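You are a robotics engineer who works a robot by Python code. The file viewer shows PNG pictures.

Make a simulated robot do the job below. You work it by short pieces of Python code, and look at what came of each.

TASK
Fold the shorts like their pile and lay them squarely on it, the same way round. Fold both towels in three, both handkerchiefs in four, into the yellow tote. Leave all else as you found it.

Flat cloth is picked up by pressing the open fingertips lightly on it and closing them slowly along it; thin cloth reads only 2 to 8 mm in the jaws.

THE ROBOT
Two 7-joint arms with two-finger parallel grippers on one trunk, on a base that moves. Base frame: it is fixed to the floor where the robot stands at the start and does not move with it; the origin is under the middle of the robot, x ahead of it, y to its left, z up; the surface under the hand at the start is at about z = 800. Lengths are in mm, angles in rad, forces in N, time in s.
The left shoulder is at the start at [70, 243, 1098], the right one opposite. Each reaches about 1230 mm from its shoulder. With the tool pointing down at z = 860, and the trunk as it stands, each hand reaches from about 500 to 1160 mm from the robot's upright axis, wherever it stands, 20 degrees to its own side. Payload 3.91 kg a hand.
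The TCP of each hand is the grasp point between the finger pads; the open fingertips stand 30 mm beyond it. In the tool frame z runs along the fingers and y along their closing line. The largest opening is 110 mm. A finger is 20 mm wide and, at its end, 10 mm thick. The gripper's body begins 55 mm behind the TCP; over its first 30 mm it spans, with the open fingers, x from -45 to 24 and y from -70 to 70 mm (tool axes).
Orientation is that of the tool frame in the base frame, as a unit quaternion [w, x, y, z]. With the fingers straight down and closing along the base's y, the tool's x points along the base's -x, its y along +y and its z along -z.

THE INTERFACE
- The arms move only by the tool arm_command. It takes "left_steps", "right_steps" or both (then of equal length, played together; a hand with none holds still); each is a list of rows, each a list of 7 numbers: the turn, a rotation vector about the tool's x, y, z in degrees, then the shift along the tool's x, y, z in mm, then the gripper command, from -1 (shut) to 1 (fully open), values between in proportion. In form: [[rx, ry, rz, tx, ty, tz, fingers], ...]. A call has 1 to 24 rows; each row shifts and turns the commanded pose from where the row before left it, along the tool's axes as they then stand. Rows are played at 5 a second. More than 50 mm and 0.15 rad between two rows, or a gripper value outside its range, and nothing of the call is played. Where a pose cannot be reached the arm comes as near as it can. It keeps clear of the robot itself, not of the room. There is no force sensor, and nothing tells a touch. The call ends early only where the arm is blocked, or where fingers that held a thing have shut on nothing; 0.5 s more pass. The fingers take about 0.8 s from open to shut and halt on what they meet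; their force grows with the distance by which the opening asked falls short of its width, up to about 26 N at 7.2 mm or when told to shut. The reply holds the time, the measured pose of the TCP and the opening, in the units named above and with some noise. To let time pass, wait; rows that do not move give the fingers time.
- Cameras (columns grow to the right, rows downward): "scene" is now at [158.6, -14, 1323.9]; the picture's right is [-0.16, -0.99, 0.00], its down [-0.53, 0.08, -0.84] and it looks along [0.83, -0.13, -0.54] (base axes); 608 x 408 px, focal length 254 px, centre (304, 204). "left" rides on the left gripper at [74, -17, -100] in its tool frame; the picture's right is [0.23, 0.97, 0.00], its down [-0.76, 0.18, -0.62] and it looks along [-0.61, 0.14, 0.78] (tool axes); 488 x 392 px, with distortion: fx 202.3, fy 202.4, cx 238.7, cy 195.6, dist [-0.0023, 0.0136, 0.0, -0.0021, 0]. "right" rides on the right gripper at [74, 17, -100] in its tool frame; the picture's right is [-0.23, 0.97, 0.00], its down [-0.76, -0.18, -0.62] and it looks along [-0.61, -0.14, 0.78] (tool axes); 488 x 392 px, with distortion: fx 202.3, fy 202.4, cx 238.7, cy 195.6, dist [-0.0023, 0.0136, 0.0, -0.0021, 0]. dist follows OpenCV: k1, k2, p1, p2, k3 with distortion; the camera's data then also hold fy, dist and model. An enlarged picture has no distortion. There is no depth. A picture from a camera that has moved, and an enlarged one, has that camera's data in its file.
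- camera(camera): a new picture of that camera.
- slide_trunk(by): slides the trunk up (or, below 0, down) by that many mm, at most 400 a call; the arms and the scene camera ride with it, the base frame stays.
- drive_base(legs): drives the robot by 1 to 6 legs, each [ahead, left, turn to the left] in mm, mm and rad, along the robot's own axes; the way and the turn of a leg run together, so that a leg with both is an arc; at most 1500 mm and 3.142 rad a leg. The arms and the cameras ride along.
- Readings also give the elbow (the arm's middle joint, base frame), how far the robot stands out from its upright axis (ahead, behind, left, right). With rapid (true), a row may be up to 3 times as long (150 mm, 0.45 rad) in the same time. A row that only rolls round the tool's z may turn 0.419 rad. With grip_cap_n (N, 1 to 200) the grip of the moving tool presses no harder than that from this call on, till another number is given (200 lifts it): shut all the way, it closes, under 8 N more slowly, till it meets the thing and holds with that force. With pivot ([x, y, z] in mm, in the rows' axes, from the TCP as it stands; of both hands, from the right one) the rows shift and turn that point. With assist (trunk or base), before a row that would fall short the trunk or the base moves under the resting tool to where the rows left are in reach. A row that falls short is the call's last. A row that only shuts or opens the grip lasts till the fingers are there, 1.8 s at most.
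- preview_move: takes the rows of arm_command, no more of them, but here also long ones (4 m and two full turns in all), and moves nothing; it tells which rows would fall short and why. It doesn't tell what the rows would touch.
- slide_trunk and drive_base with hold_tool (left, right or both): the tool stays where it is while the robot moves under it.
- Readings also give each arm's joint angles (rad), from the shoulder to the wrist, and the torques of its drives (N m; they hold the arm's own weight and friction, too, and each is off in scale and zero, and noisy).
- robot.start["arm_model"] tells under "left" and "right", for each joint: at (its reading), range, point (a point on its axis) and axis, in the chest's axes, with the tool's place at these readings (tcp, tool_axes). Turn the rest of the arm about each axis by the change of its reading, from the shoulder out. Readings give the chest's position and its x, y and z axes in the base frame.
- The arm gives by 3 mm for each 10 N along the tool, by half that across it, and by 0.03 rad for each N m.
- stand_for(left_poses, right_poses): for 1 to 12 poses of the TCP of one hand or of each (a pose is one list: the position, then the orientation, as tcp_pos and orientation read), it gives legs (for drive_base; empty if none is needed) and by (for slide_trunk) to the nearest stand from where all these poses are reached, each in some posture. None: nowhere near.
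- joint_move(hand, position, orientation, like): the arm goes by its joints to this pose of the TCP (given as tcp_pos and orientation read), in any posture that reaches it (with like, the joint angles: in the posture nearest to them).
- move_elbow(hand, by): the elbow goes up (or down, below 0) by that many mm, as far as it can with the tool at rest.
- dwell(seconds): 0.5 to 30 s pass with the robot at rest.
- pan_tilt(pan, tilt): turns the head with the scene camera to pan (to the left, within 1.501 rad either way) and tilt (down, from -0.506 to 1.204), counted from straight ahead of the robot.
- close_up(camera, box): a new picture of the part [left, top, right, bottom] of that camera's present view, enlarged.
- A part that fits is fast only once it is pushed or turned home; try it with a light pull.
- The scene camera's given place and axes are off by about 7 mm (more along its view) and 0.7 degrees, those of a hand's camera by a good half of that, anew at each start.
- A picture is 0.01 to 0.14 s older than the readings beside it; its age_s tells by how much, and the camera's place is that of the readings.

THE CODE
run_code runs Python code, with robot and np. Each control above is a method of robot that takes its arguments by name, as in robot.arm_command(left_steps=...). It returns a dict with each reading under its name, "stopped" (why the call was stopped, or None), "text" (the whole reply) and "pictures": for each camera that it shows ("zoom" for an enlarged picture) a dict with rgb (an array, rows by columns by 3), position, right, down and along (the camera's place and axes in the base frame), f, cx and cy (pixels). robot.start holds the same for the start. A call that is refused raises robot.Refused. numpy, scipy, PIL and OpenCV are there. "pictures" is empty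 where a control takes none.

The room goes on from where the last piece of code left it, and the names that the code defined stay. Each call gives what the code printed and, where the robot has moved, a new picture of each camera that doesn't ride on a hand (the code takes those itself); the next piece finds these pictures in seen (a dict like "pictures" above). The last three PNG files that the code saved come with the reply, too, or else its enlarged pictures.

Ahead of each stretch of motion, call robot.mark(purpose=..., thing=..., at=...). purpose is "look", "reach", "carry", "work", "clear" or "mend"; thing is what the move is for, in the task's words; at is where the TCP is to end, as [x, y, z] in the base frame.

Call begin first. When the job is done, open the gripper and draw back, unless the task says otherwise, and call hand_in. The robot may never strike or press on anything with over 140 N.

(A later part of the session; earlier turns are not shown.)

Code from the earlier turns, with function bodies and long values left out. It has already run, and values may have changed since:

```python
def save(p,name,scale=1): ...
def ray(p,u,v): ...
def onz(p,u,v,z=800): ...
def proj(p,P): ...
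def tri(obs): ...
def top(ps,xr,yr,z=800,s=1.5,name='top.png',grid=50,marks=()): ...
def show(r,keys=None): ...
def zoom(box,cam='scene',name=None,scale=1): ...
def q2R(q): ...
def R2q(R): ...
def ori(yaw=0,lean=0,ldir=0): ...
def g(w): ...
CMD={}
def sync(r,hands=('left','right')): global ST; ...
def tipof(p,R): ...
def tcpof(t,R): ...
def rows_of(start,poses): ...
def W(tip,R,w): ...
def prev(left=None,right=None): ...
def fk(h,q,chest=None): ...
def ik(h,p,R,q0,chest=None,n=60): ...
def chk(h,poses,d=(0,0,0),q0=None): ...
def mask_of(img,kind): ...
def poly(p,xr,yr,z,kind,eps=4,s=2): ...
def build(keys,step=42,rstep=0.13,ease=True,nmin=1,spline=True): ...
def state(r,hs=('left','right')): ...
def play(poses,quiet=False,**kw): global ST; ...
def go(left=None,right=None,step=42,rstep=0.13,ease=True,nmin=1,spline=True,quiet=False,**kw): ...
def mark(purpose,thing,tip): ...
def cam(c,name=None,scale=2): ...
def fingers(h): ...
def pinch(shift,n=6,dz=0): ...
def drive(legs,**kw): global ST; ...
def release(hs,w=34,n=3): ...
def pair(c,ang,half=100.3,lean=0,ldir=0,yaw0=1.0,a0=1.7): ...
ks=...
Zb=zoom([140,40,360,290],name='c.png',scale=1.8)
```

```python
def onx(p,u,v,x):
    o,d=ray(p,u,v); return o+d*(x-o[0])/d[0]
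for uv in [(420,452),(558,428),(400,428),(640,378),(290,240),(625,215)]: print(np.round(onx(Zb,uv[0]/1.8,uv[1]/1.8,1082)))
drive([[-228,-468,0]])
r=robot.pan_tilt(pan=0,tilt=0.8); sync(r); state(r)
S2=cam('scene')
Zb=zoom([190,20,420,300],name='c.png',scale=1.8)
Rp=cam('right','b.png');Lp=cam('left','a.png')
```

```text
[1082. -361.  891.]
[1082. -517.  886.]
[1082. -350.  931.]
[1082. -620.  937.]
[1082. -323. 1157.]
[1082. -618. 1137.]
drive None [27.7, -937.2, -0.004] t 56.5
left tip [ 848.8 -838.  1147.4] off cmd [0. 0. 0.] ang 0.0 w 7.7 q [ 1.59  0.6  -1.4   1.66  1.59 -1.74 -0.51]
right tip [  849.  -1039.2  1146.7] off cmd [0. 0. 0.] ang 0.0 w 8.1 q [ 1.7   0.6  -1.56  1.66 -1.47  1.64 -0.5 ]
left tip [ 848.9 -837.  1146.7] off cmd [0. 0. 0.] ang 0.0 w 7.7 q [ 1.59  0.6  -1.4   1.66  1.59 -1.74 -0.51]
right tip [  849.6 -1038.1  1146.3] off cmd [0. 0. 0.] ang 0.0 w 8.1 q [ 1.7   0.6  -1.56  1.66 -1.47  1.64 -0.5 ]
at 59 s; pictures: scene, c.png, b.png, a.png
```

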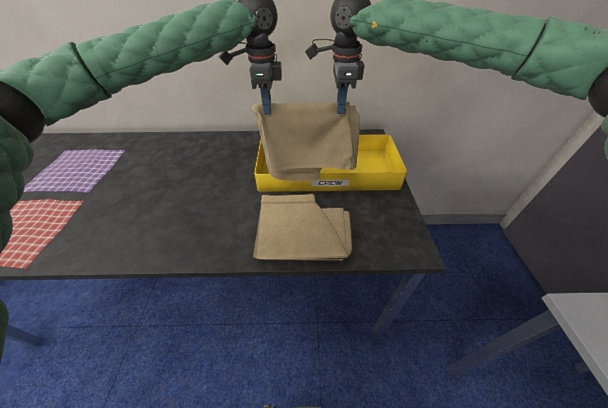

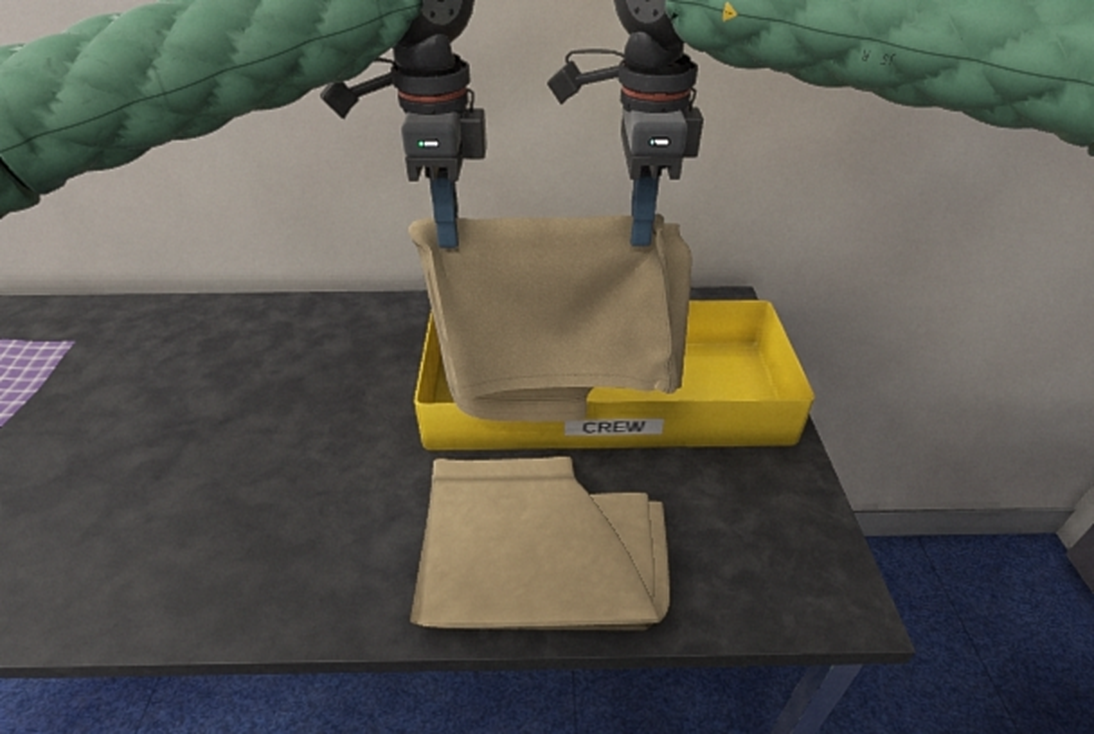

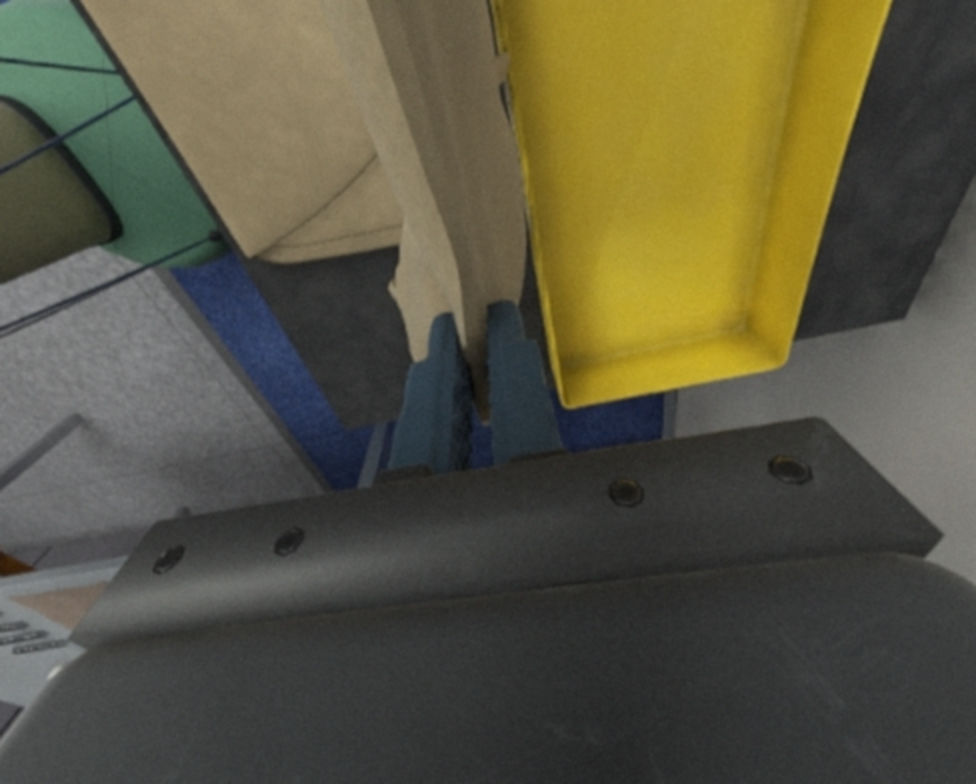

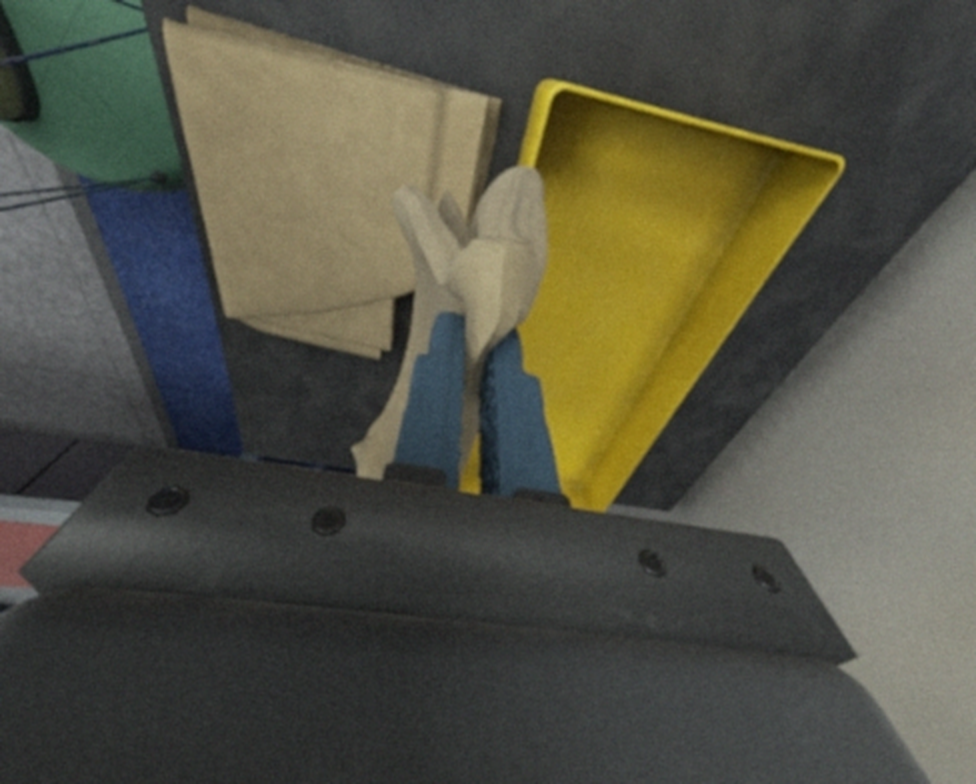

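```python
print('waist bottom',tri([(Zb,475/1.8,417/1.8),(Lp,528/2,170/2)]))
print('outer leg inner hem',tri([(Zb,458/1.8,402/1.8),(Lp,402/2,187/2)]))
print('outer leg outer hem',tri([(Zb,660/1.8,392/1.8),(Lp,356/2,447/2),(Rp,392/2,287/2)]))
print('pile near left',tri([(Zb,420/1.8,622/1.8),(Lp,165/2,20/2)]))
print('pile near right',tri([(Zb,661/1.8,621/1.8),(Lp,227/2,317/2),(Rp,251/2,258/2)]))
print('pile far left',tri([(Zb,435/1.8,459/1.8),(Lp,489/2,97/2)]))
print('tote near left rim',tri([(Zb,416/1.8,402/1.8),(Lp,553/2,84/2)]))
print('tote far left rim',tri([(Zb,433/1.8,303/1.8),(Lp,843/2,158/2)]))
print('tote near right rim',tri([(Zb,814/1.8,401/1.8),(Rp,567/2,407/2)]))
print('tote far right rim',tri([(Zb,768/1.8,301/1.8),(Rp,785/2,364/2)]))
for uv in [(410,232),(690,250),(590,415),(683,388)]: print(np.round(onx(Zb,uv[0]/1.8,uv[1]/1.8,850)))
ZP2=zoom([240,185,365,270])
top(ZP2,(540,900),(-1130,-740),825,2.5,'a.png',20)
```

```text
waist bottom (array([ 898.43551222, -832.5753417 ,  855.84822739]), [7.5, 7.5])
outer leg inner hem (array([ 797.03188054, -836.18360266,  970.83944788]), [1.1, 1.1])
outer leg outer hem (array([  779.60553993, -1070.59004867,  1000.17305997]), [1.1, 1.8, 0.9])
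pile near left (array([ 583.53496829, -795.05917914,  826.74722434]), [2.0, 2.0])
pile near right (array([  583.97452046, -1067.15645084,   826.32351345]), [2.2, 0.9, 1.4])
pile far left (array([ 849.78816599, -782.90697405,  823.06648584]), [1.4, 1.4])
tote near left rim (array([ 892.68209458, -761.11348573,  891.33033636]), [0.4, 0.4])
tote far left rim (array([1142.44977442, -757.06724108,  893.26705821]), [0.1, 0.1])
tote near right rim (array([  899.43120283, -1314.83421155,   887.49720939]), [1.6, 1.6])
tote far right rim (array([ 1152.07308515, -1308.48337579,   890.71723996]), [0.7, 0.7])
[ 850. -798. 1156.]
[  850. -1094.  1135.]
[ 850. -999.  904.]
[  850. -1115.   949.]
at 59 s; pictures: a.png
```

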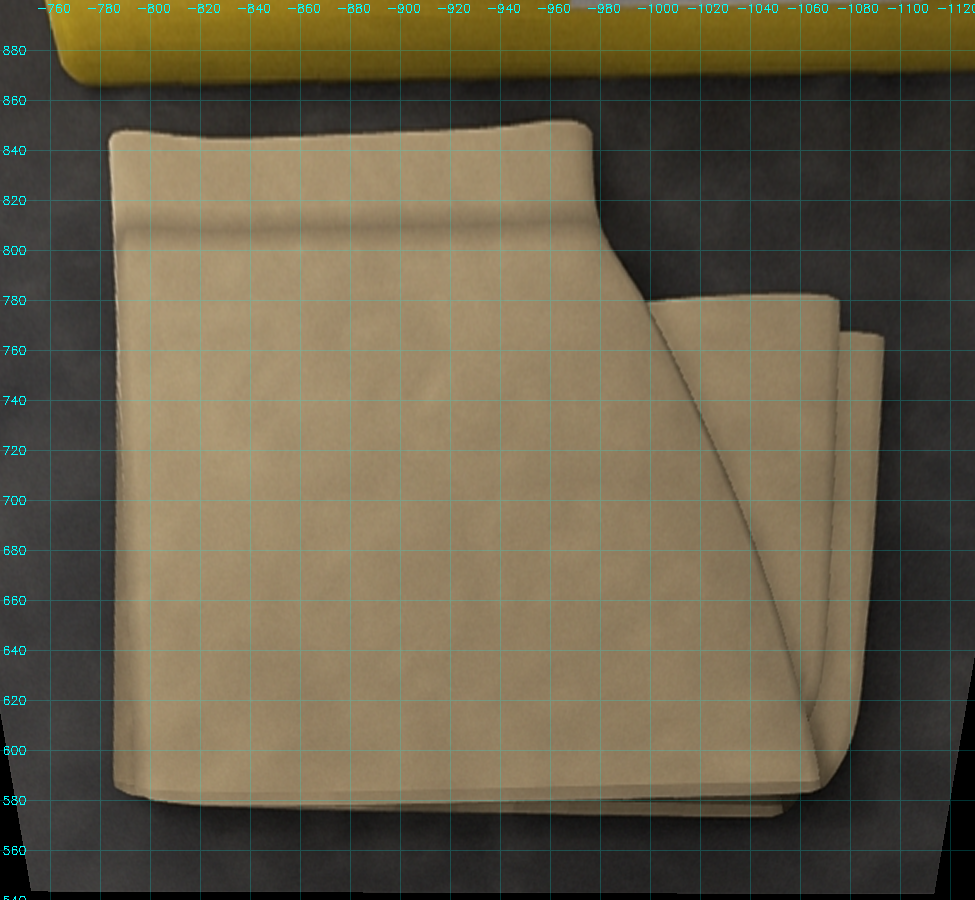

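```python
def lay(x,z,lean,yl=-826,yr=-1027): return W([x,yl,z],ori(-90,lean,180),0),W([x+1,yr,z],ori(-90,lean,180),0)
ks=[lay(845,1140,50),lay(820,1010,50),lay(610,845,55)]
prev([k[0] for k in ks],[k[1] for k in ks])
mark('carry','shorts',[611,-1027,845])
k=lay(838,1135,50)
go(left=[k[0]],right=[k[1]],step=30)
Zb=zoom([190,20,420,300],name='c.png',scale=1.8)
Rp=cam('right','b.png');Lp=cam('left','a.png')
```

```text
right hand would fall short: row 3 (row 3: joint 3, 5 at its end (1 is at the shoulder); short by 46.0 mm and 0.017 rad; another posture of the arm reaches the last pose; with assist the robot looks for a place from which the rows are in reach)
t 60.8 rows 8
left tip [ 838.3 -825.8 1135.3] off cmd [0.3 0.2 0.3] ang 0.006 w 7.6 q [ 1.53  0.77 -1.51  2.12  0.7  -1.44 -0.18]
right tip [  838.8 -1026.8  1135.2] off cmd [-0.   0.   0.4] ang 0.009 w 7.9 q [ 1.67  0.72 -1.67  2.1  -2.4   1.37 -0.08]
at 62 s; pictures: scene, c.png, b.png, a.png
```

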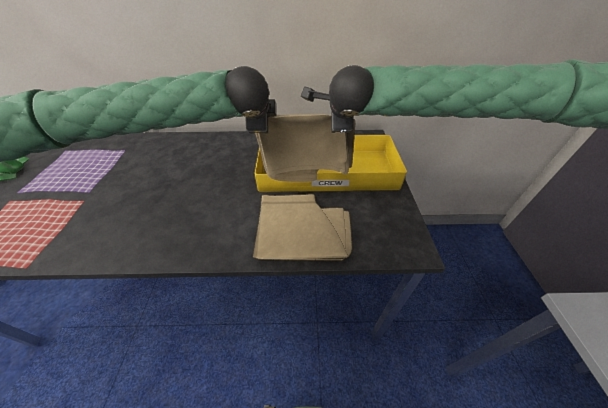

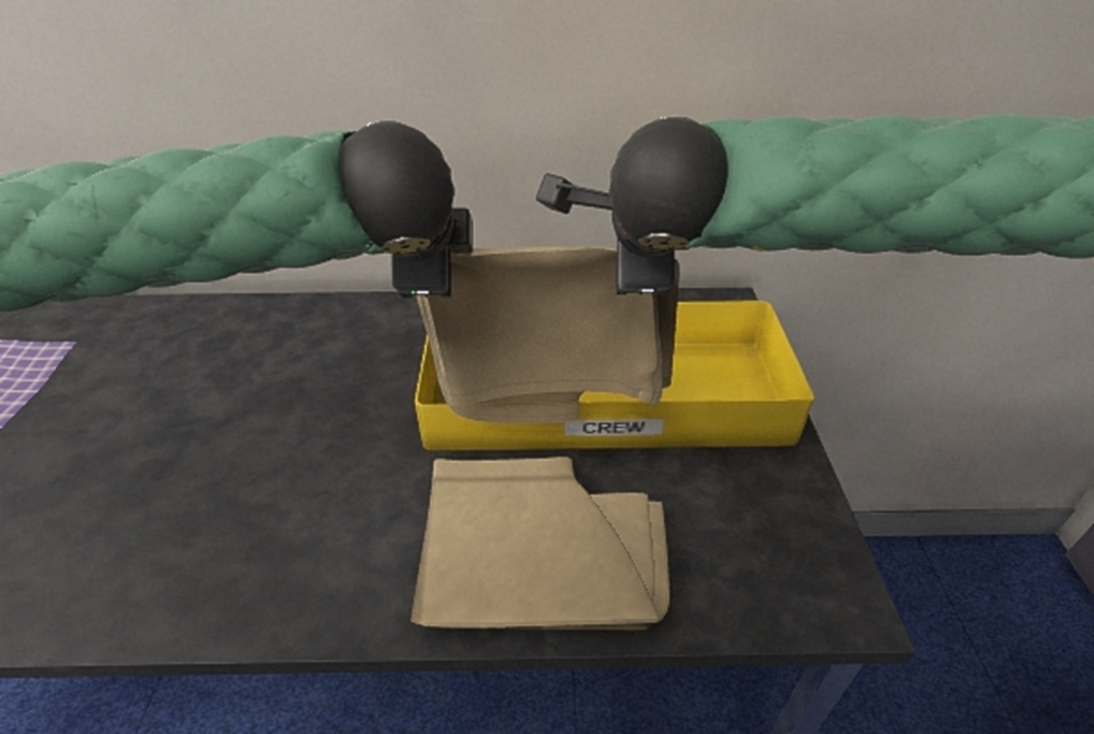

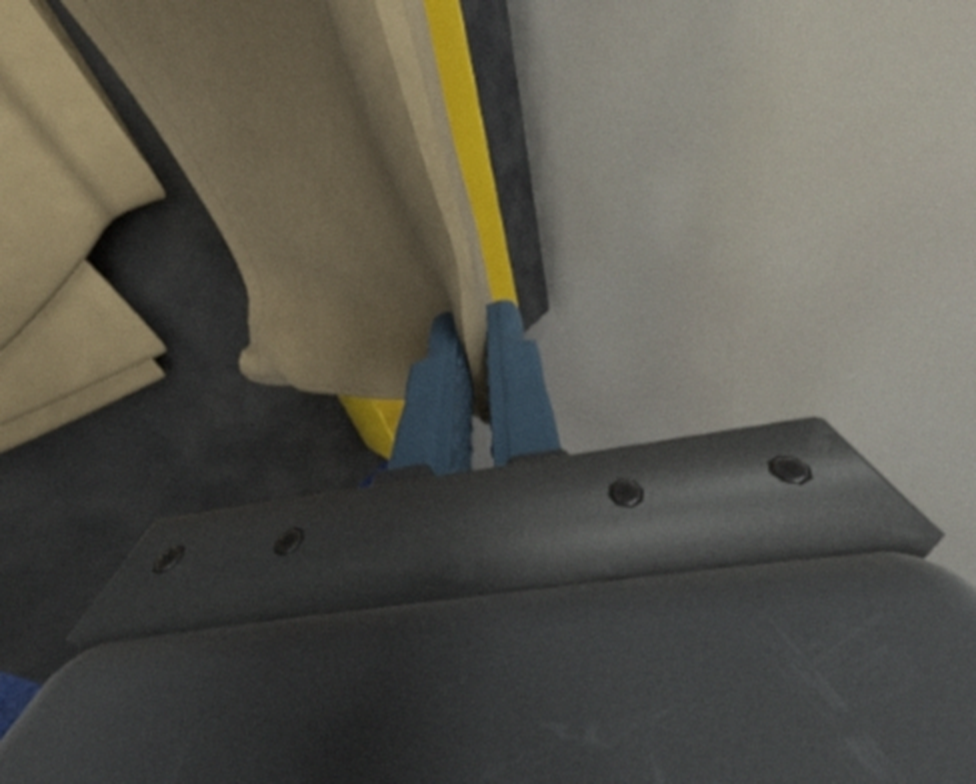

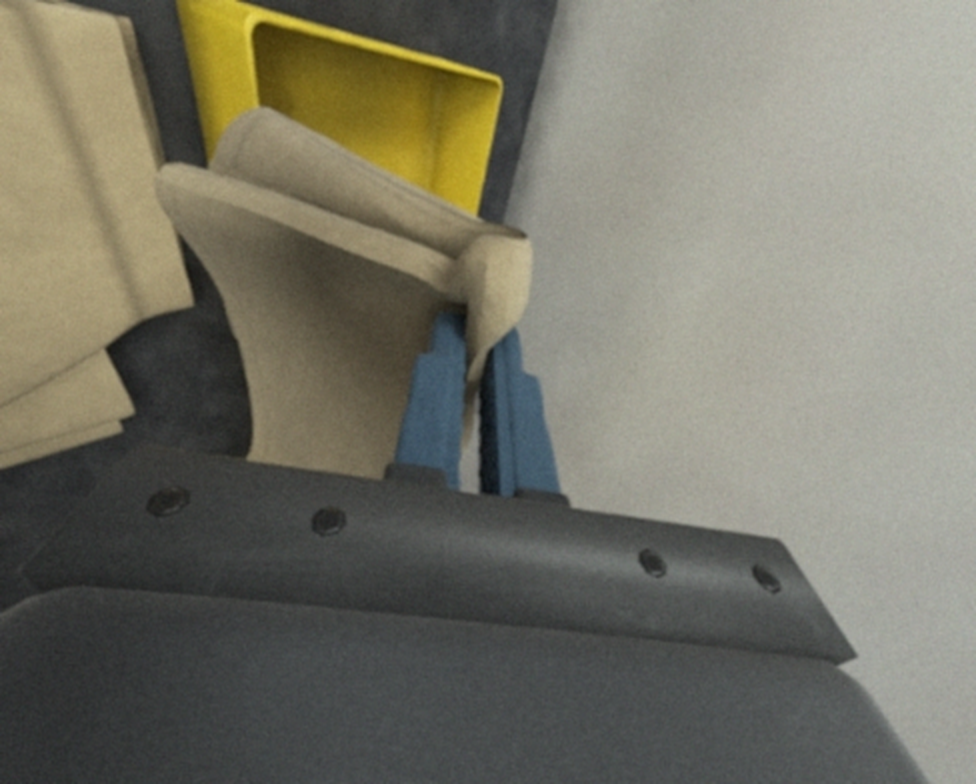

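```python
print('waist bottom',tri([(Zb,462/1.8,414/1.8),(Lp,258/2,108/2)]))
print('outer leg inner hem',tri([(Zb,450/1.8,398/1.8),(Lp,162/2,172/2)]))
print('outer leg outer hem',tri([(Zb,647/1.8,403/1.8),(Rp,240/2,365/2)]))
for l in (30,38,45):
    ks=[lay(835,1010,50),lay(740,950,(50+l)/2),lay(612,845,l)]
    prev([k[0] for k in ks],[k[1] for k in ks])
```

```text
waist bottom (array([ 916.41722113, -815.97541585,  847.60171894]), [3.3, 3.3])
outer leg inner hem (array([ 804.94035103, -823.16903493,  969.50555384]), [1.4, 1.4])
outer leg outer hem (array([  794.23705313, -1059.10572583,   970.31075025]), [1.5, 1.5])
every row is in reach
every row is in reach
every row is in reach
at 62 s; pictures: scene
```

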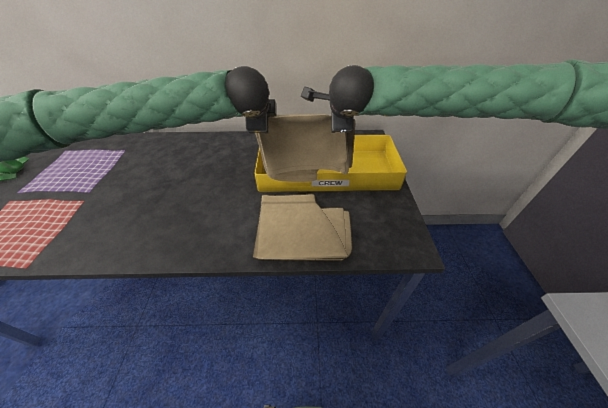

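```python
ks=[lay(930,1132,50),lay(968,1090,50),lay(955,1032,50),lay(885,1003,49),lay(800,960,47),lay(750,922,46)]
go(left=[k[0] for k in ks],right=[k[1] for k in ks],step=30)
Zb=zoom([190,100,420,300],name='c.png',scale=1.8)
Rp=cam('right','b.png');Lp=cam('left','a.png')
```

```text
t 65.8 rows 17
left tip [ 750.4 -825.7  922.2] off cmd [0.4 0.3 0.2] ang 0.005 w 7.6 q [ 1.26  0.78 -1.66  2.2   0.39 -1.4  -0.  ]
right tip [  750.7 -1026.5   922.2] off cmd [-0.3  0.4  0.3] ang 0.003 w 7.7 q [ 1.41  0.72 -1.82  2.19 -2.71  1.38  0.12]
at 67 s; pictures: scene, c.png, b.png, a.png
```

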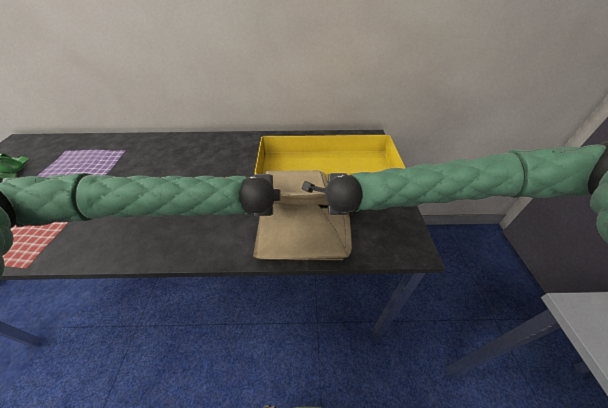

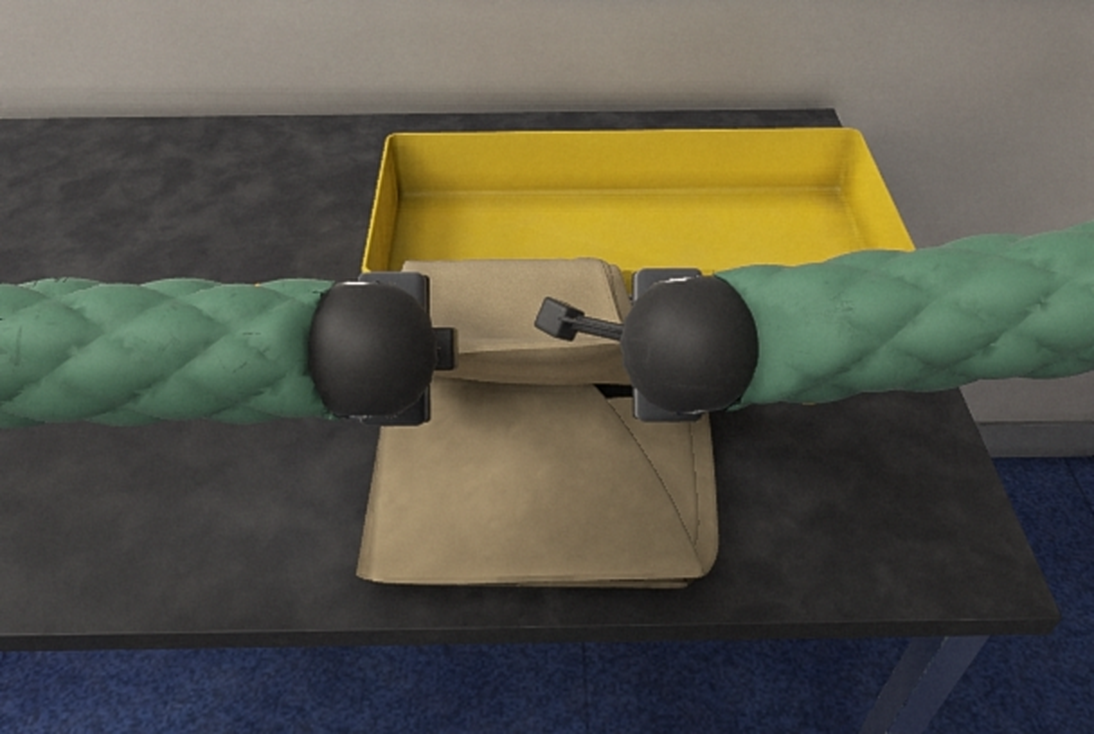

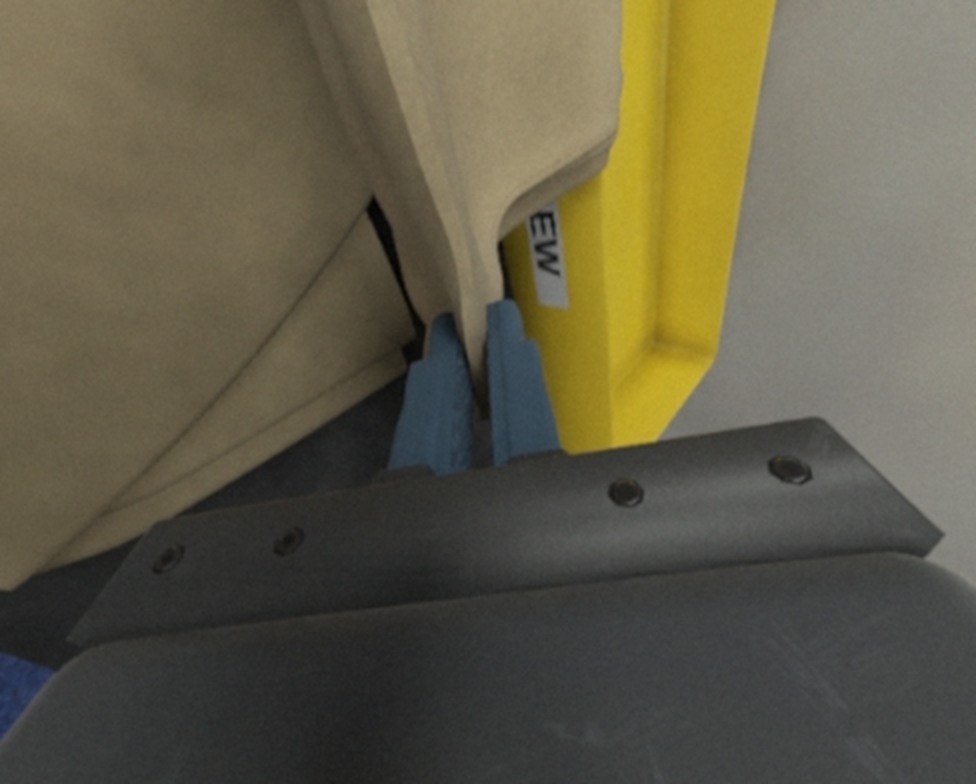

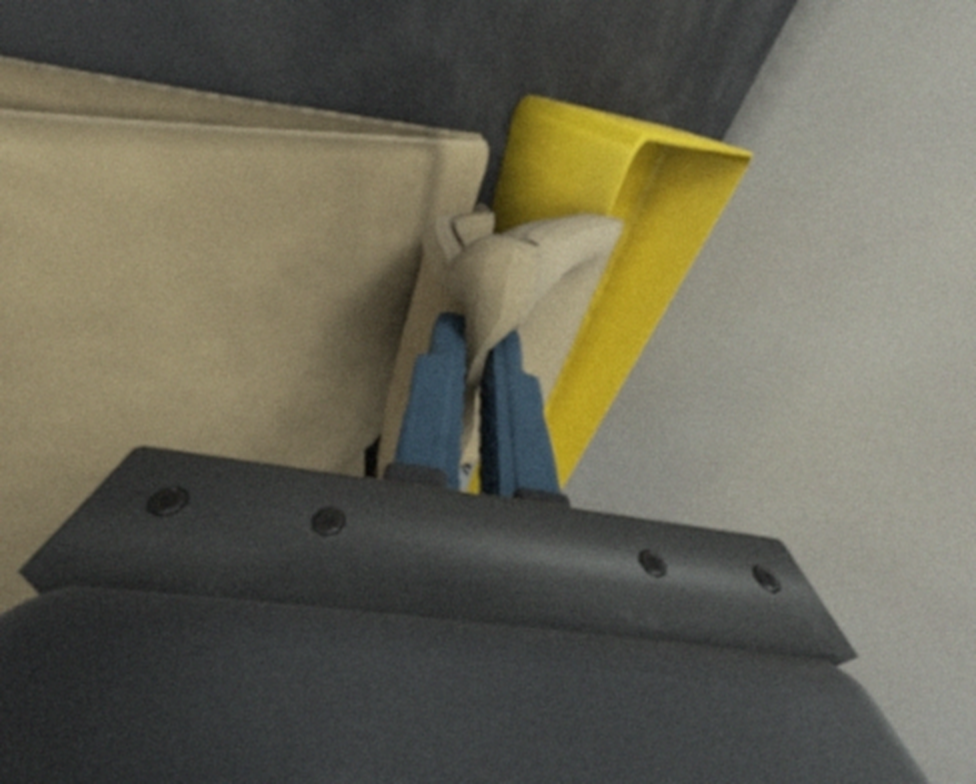

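```python
ks=[lay(685,880,44),lay(625,852,42)]
prev([k[0] for k in ks],[k[1] for k in ks])
go(left=[k[0] for k in ks],right=[k[1] for k in ks],step=26)
Zb=zoom([220,150,390,290])
top(Zb,(540,940),(-1130,-740),842,2.5,'c.png',20)
Rp=cam('right','b.png');Lp=cam('left','a.png')
```

```text
every row is in reach
t 69.1 rows 6
left tip [ 625.2 -825.5  851.6] off cmd [ 0.2  0.5 -0.4] ang 0.003 w 7.6 q [ 1.13  0.8  -1.74  2.35  0.26 -1.51  0.11]
right tip [  626.  -1026.5   852.3] off cmd [-0.1  0.4  0.2] ang 0.007 w 7.9 q [ 1.27  0.73 -1.9   2.34 -2.85  1.5   0.23]
at 69 s; pictures: scene, c.png, b.png, a.png
```

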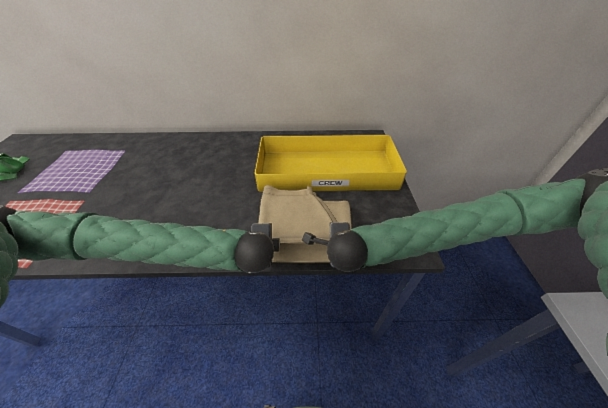

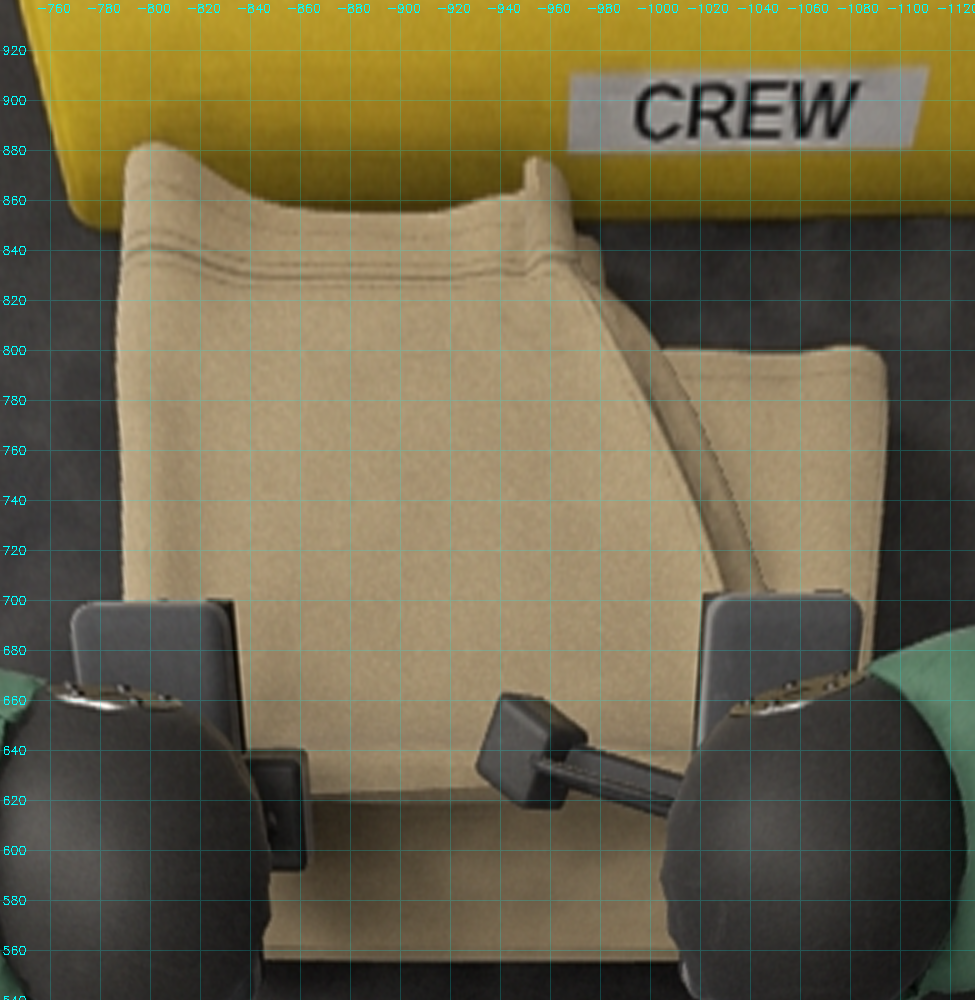

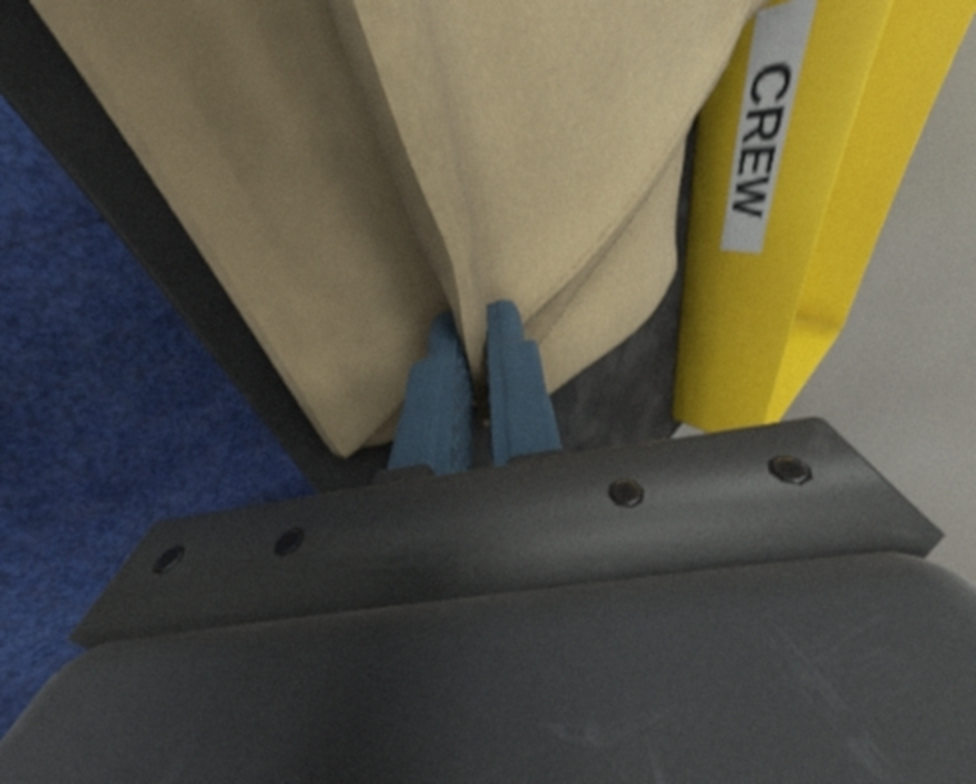

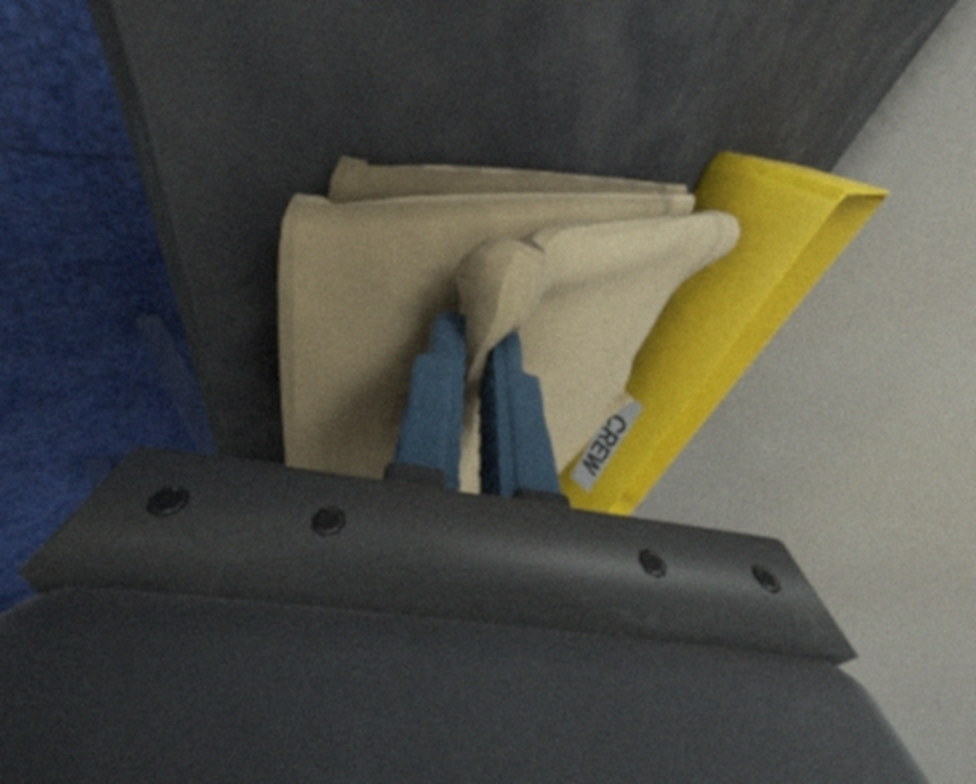

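```python
k=lay(604,849,38,-822,-1023)
prev([k[0]],[k[1]])
go(left=[k[0]],right=[k[1]],step=10)
mark('clear','shorts',[600,-1023,960])
release(['left','right'],34,3)
ks=[(W([580,-822,885],ori(-90,34,180),40),W([581,-1023,885],ori(-90,34,180),40)),(W([620,-760,1000],ori(-70,10,180),50),W([620,-1100,1000],ori(-70,10,180),50))]
prev([k[0] for k in ks],[k[1] for k in ks])
go(left=[k[0] for k in ks],right=[k[1] for k in ks],step=30)
Zb=zoom([220,150,390,290],name='a.png',scale=1.8)
top(Zb,(540,940),(-1130,-740),842,2.5,'c.png',20)
```

```text
every row is in reach
t 70.2 rows 2
left tip [ 604.3 -821.6  849.6] off cmd [0.2 0.5 0.6] ang 0.006 w 7.6 q [ 1.13  0.82 -1.75  2.38  0.33 -1.52  0.11]
right tip [  605.3 -1022.9   849.2] off cmd [0.2 0.1 0.1] ang 0.006 w 7.9 q [ 1.28  0.72 -1.9   2.36 -2.77  1.52  0.24]
every row is in reach
t 74.0 rows 7
left tip [ 620.3 -760.7  999.3] off cmd [ 0.2 -0.6 -0.7] ang 0.006 w 48.6 q [ 1.3   0.94 -1.4   2.33  1.24 -1.6   0.14]
right tip [  619.5 -1100.4  1000.3] off cmd [-0.5 -0.5  0.3] ang 0.004 w 49.9 q [ 1.59  0.91 -1.72  2.32 -1.83  1.44 -0.49]
at 74 s; pictures: scene, a.png, c.png
```

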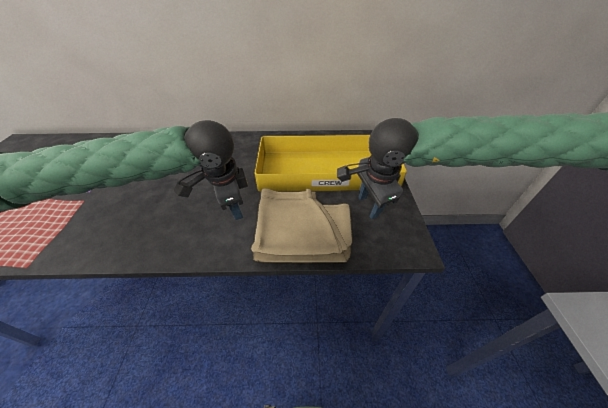

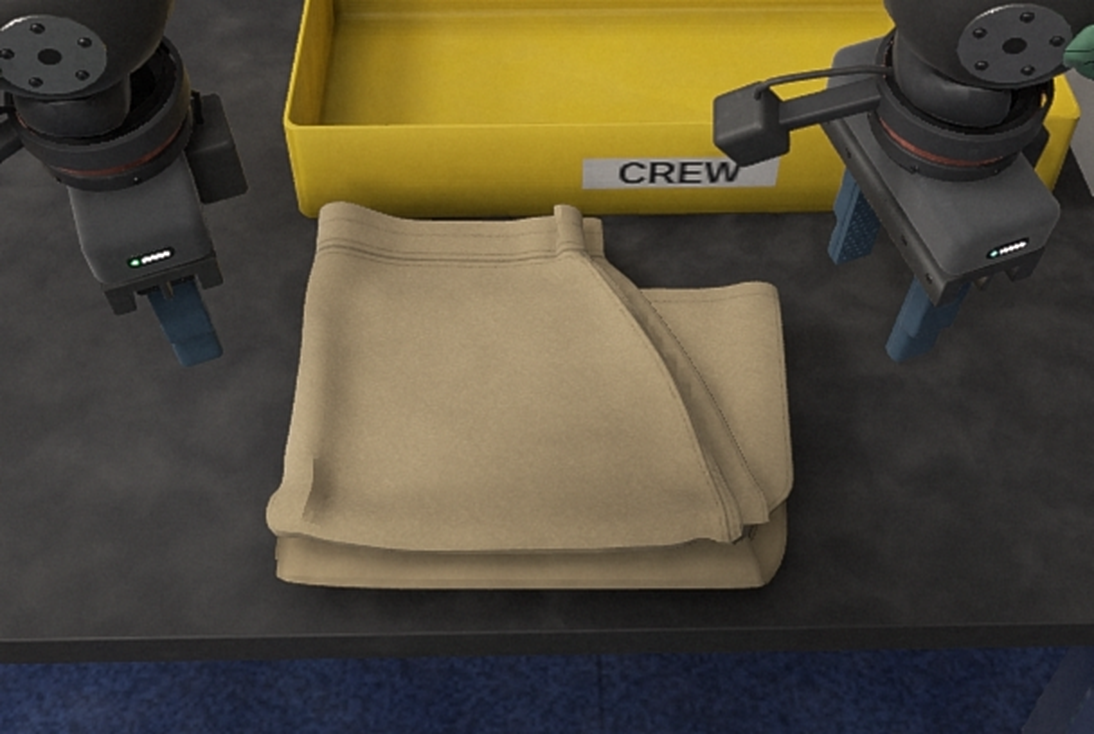

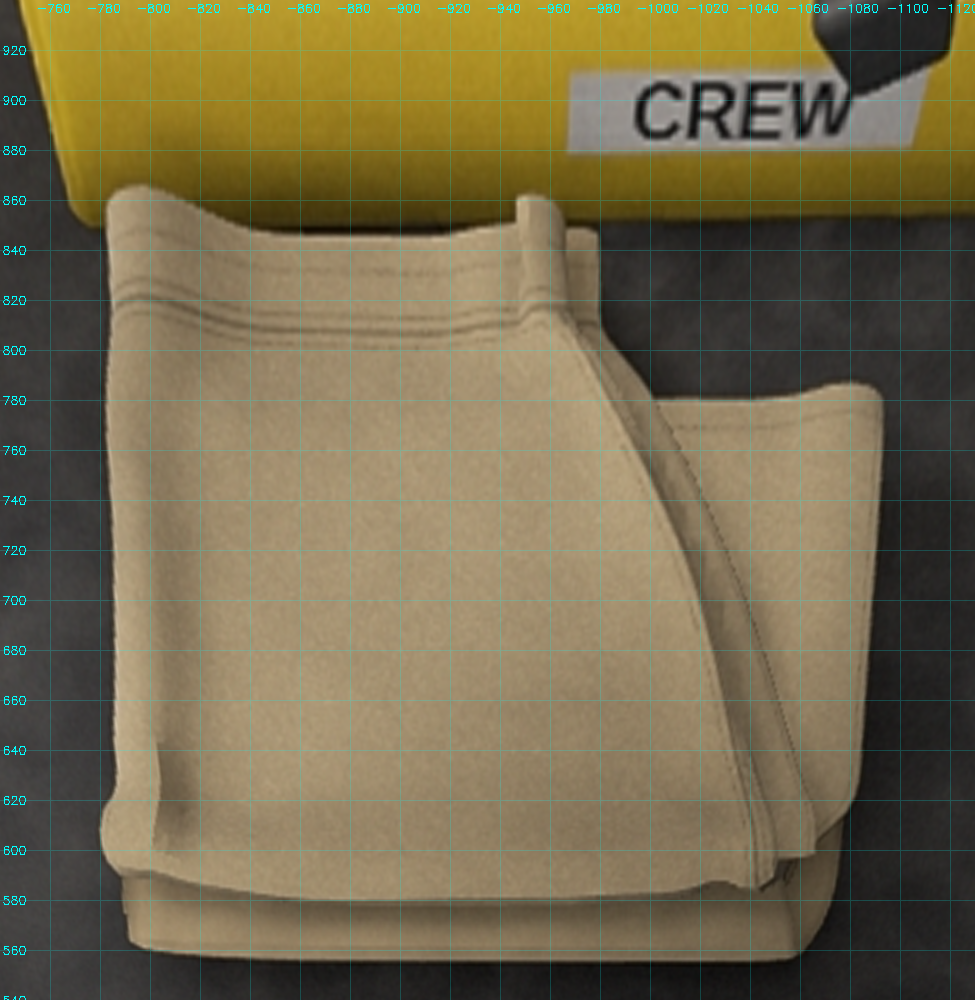

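```python
mark('reach','white towel',[720,430,1000])
drive([[100,1190,0]])
S3=cam('scene')
Lp=cam('left','b.png')
ZW=zoom([190,170,340,290],name='a.png',scale=2)
```

```text
drive None [118.4, 259.1, 0.013] t 80.6
left tip [707.6 441.3 999.5] off cmd [0. 0. 0.] ang 0.0 w 48.6 q [ 1.31  0.94 -1.4   2.33  1.24 -1.6   0.14]
right tip [ 712.8  101.9 1000. ] off cmd [0. 0. 0.] ang 0.0 w 49.9 q [ 1.59  0.91 -1.72  2.32 -1.83  1.44 -0.48]
at 81 s; pictures: scene, b.png, a.png
```

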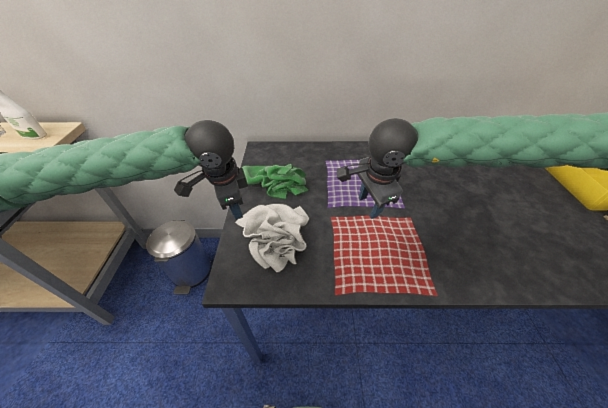

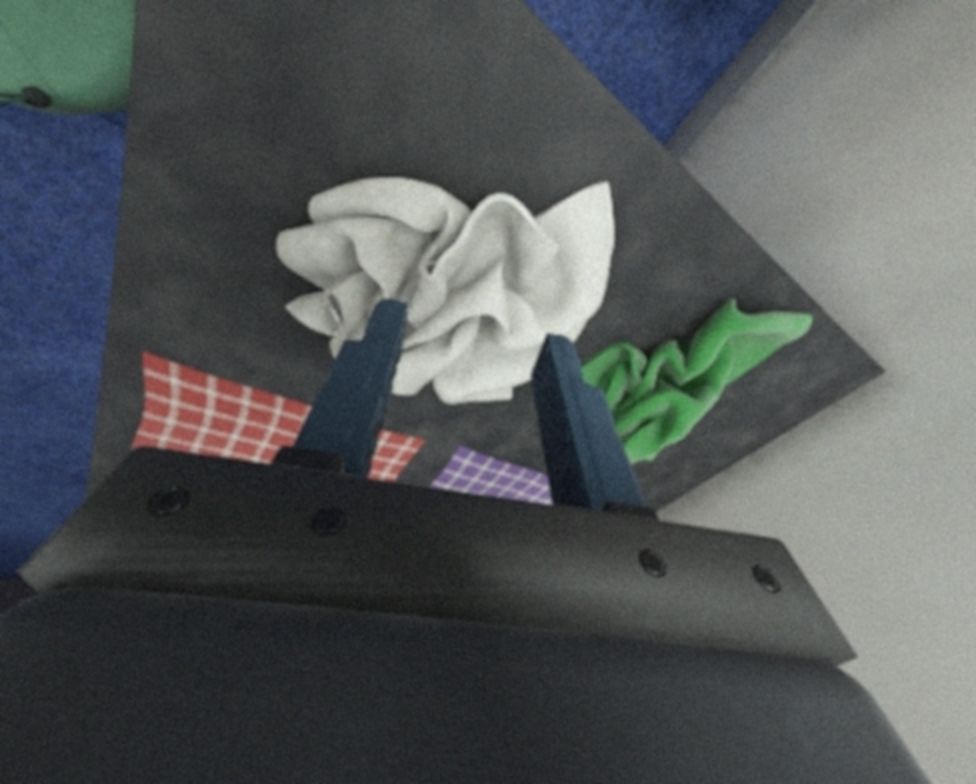

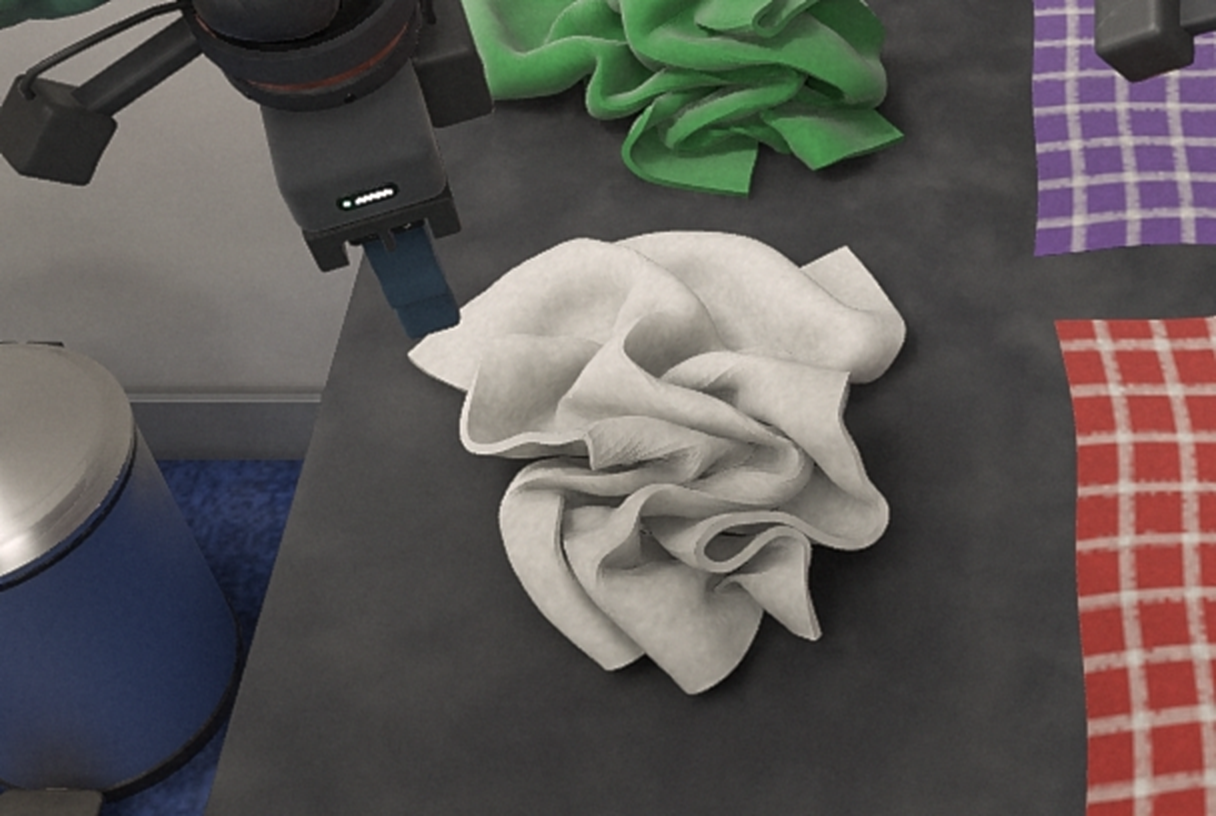

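```python
ZW=zoom([232,198,322,278],name='a.png',scale=2.4)
LW=zoom([130,75,320,215],'left','b.png',2.4)
ZG=zoom([232,155,322,210],name='c.png',scale=2.2)
```

```text
at 81 s; pictures: a.png, b.png, c.png
```

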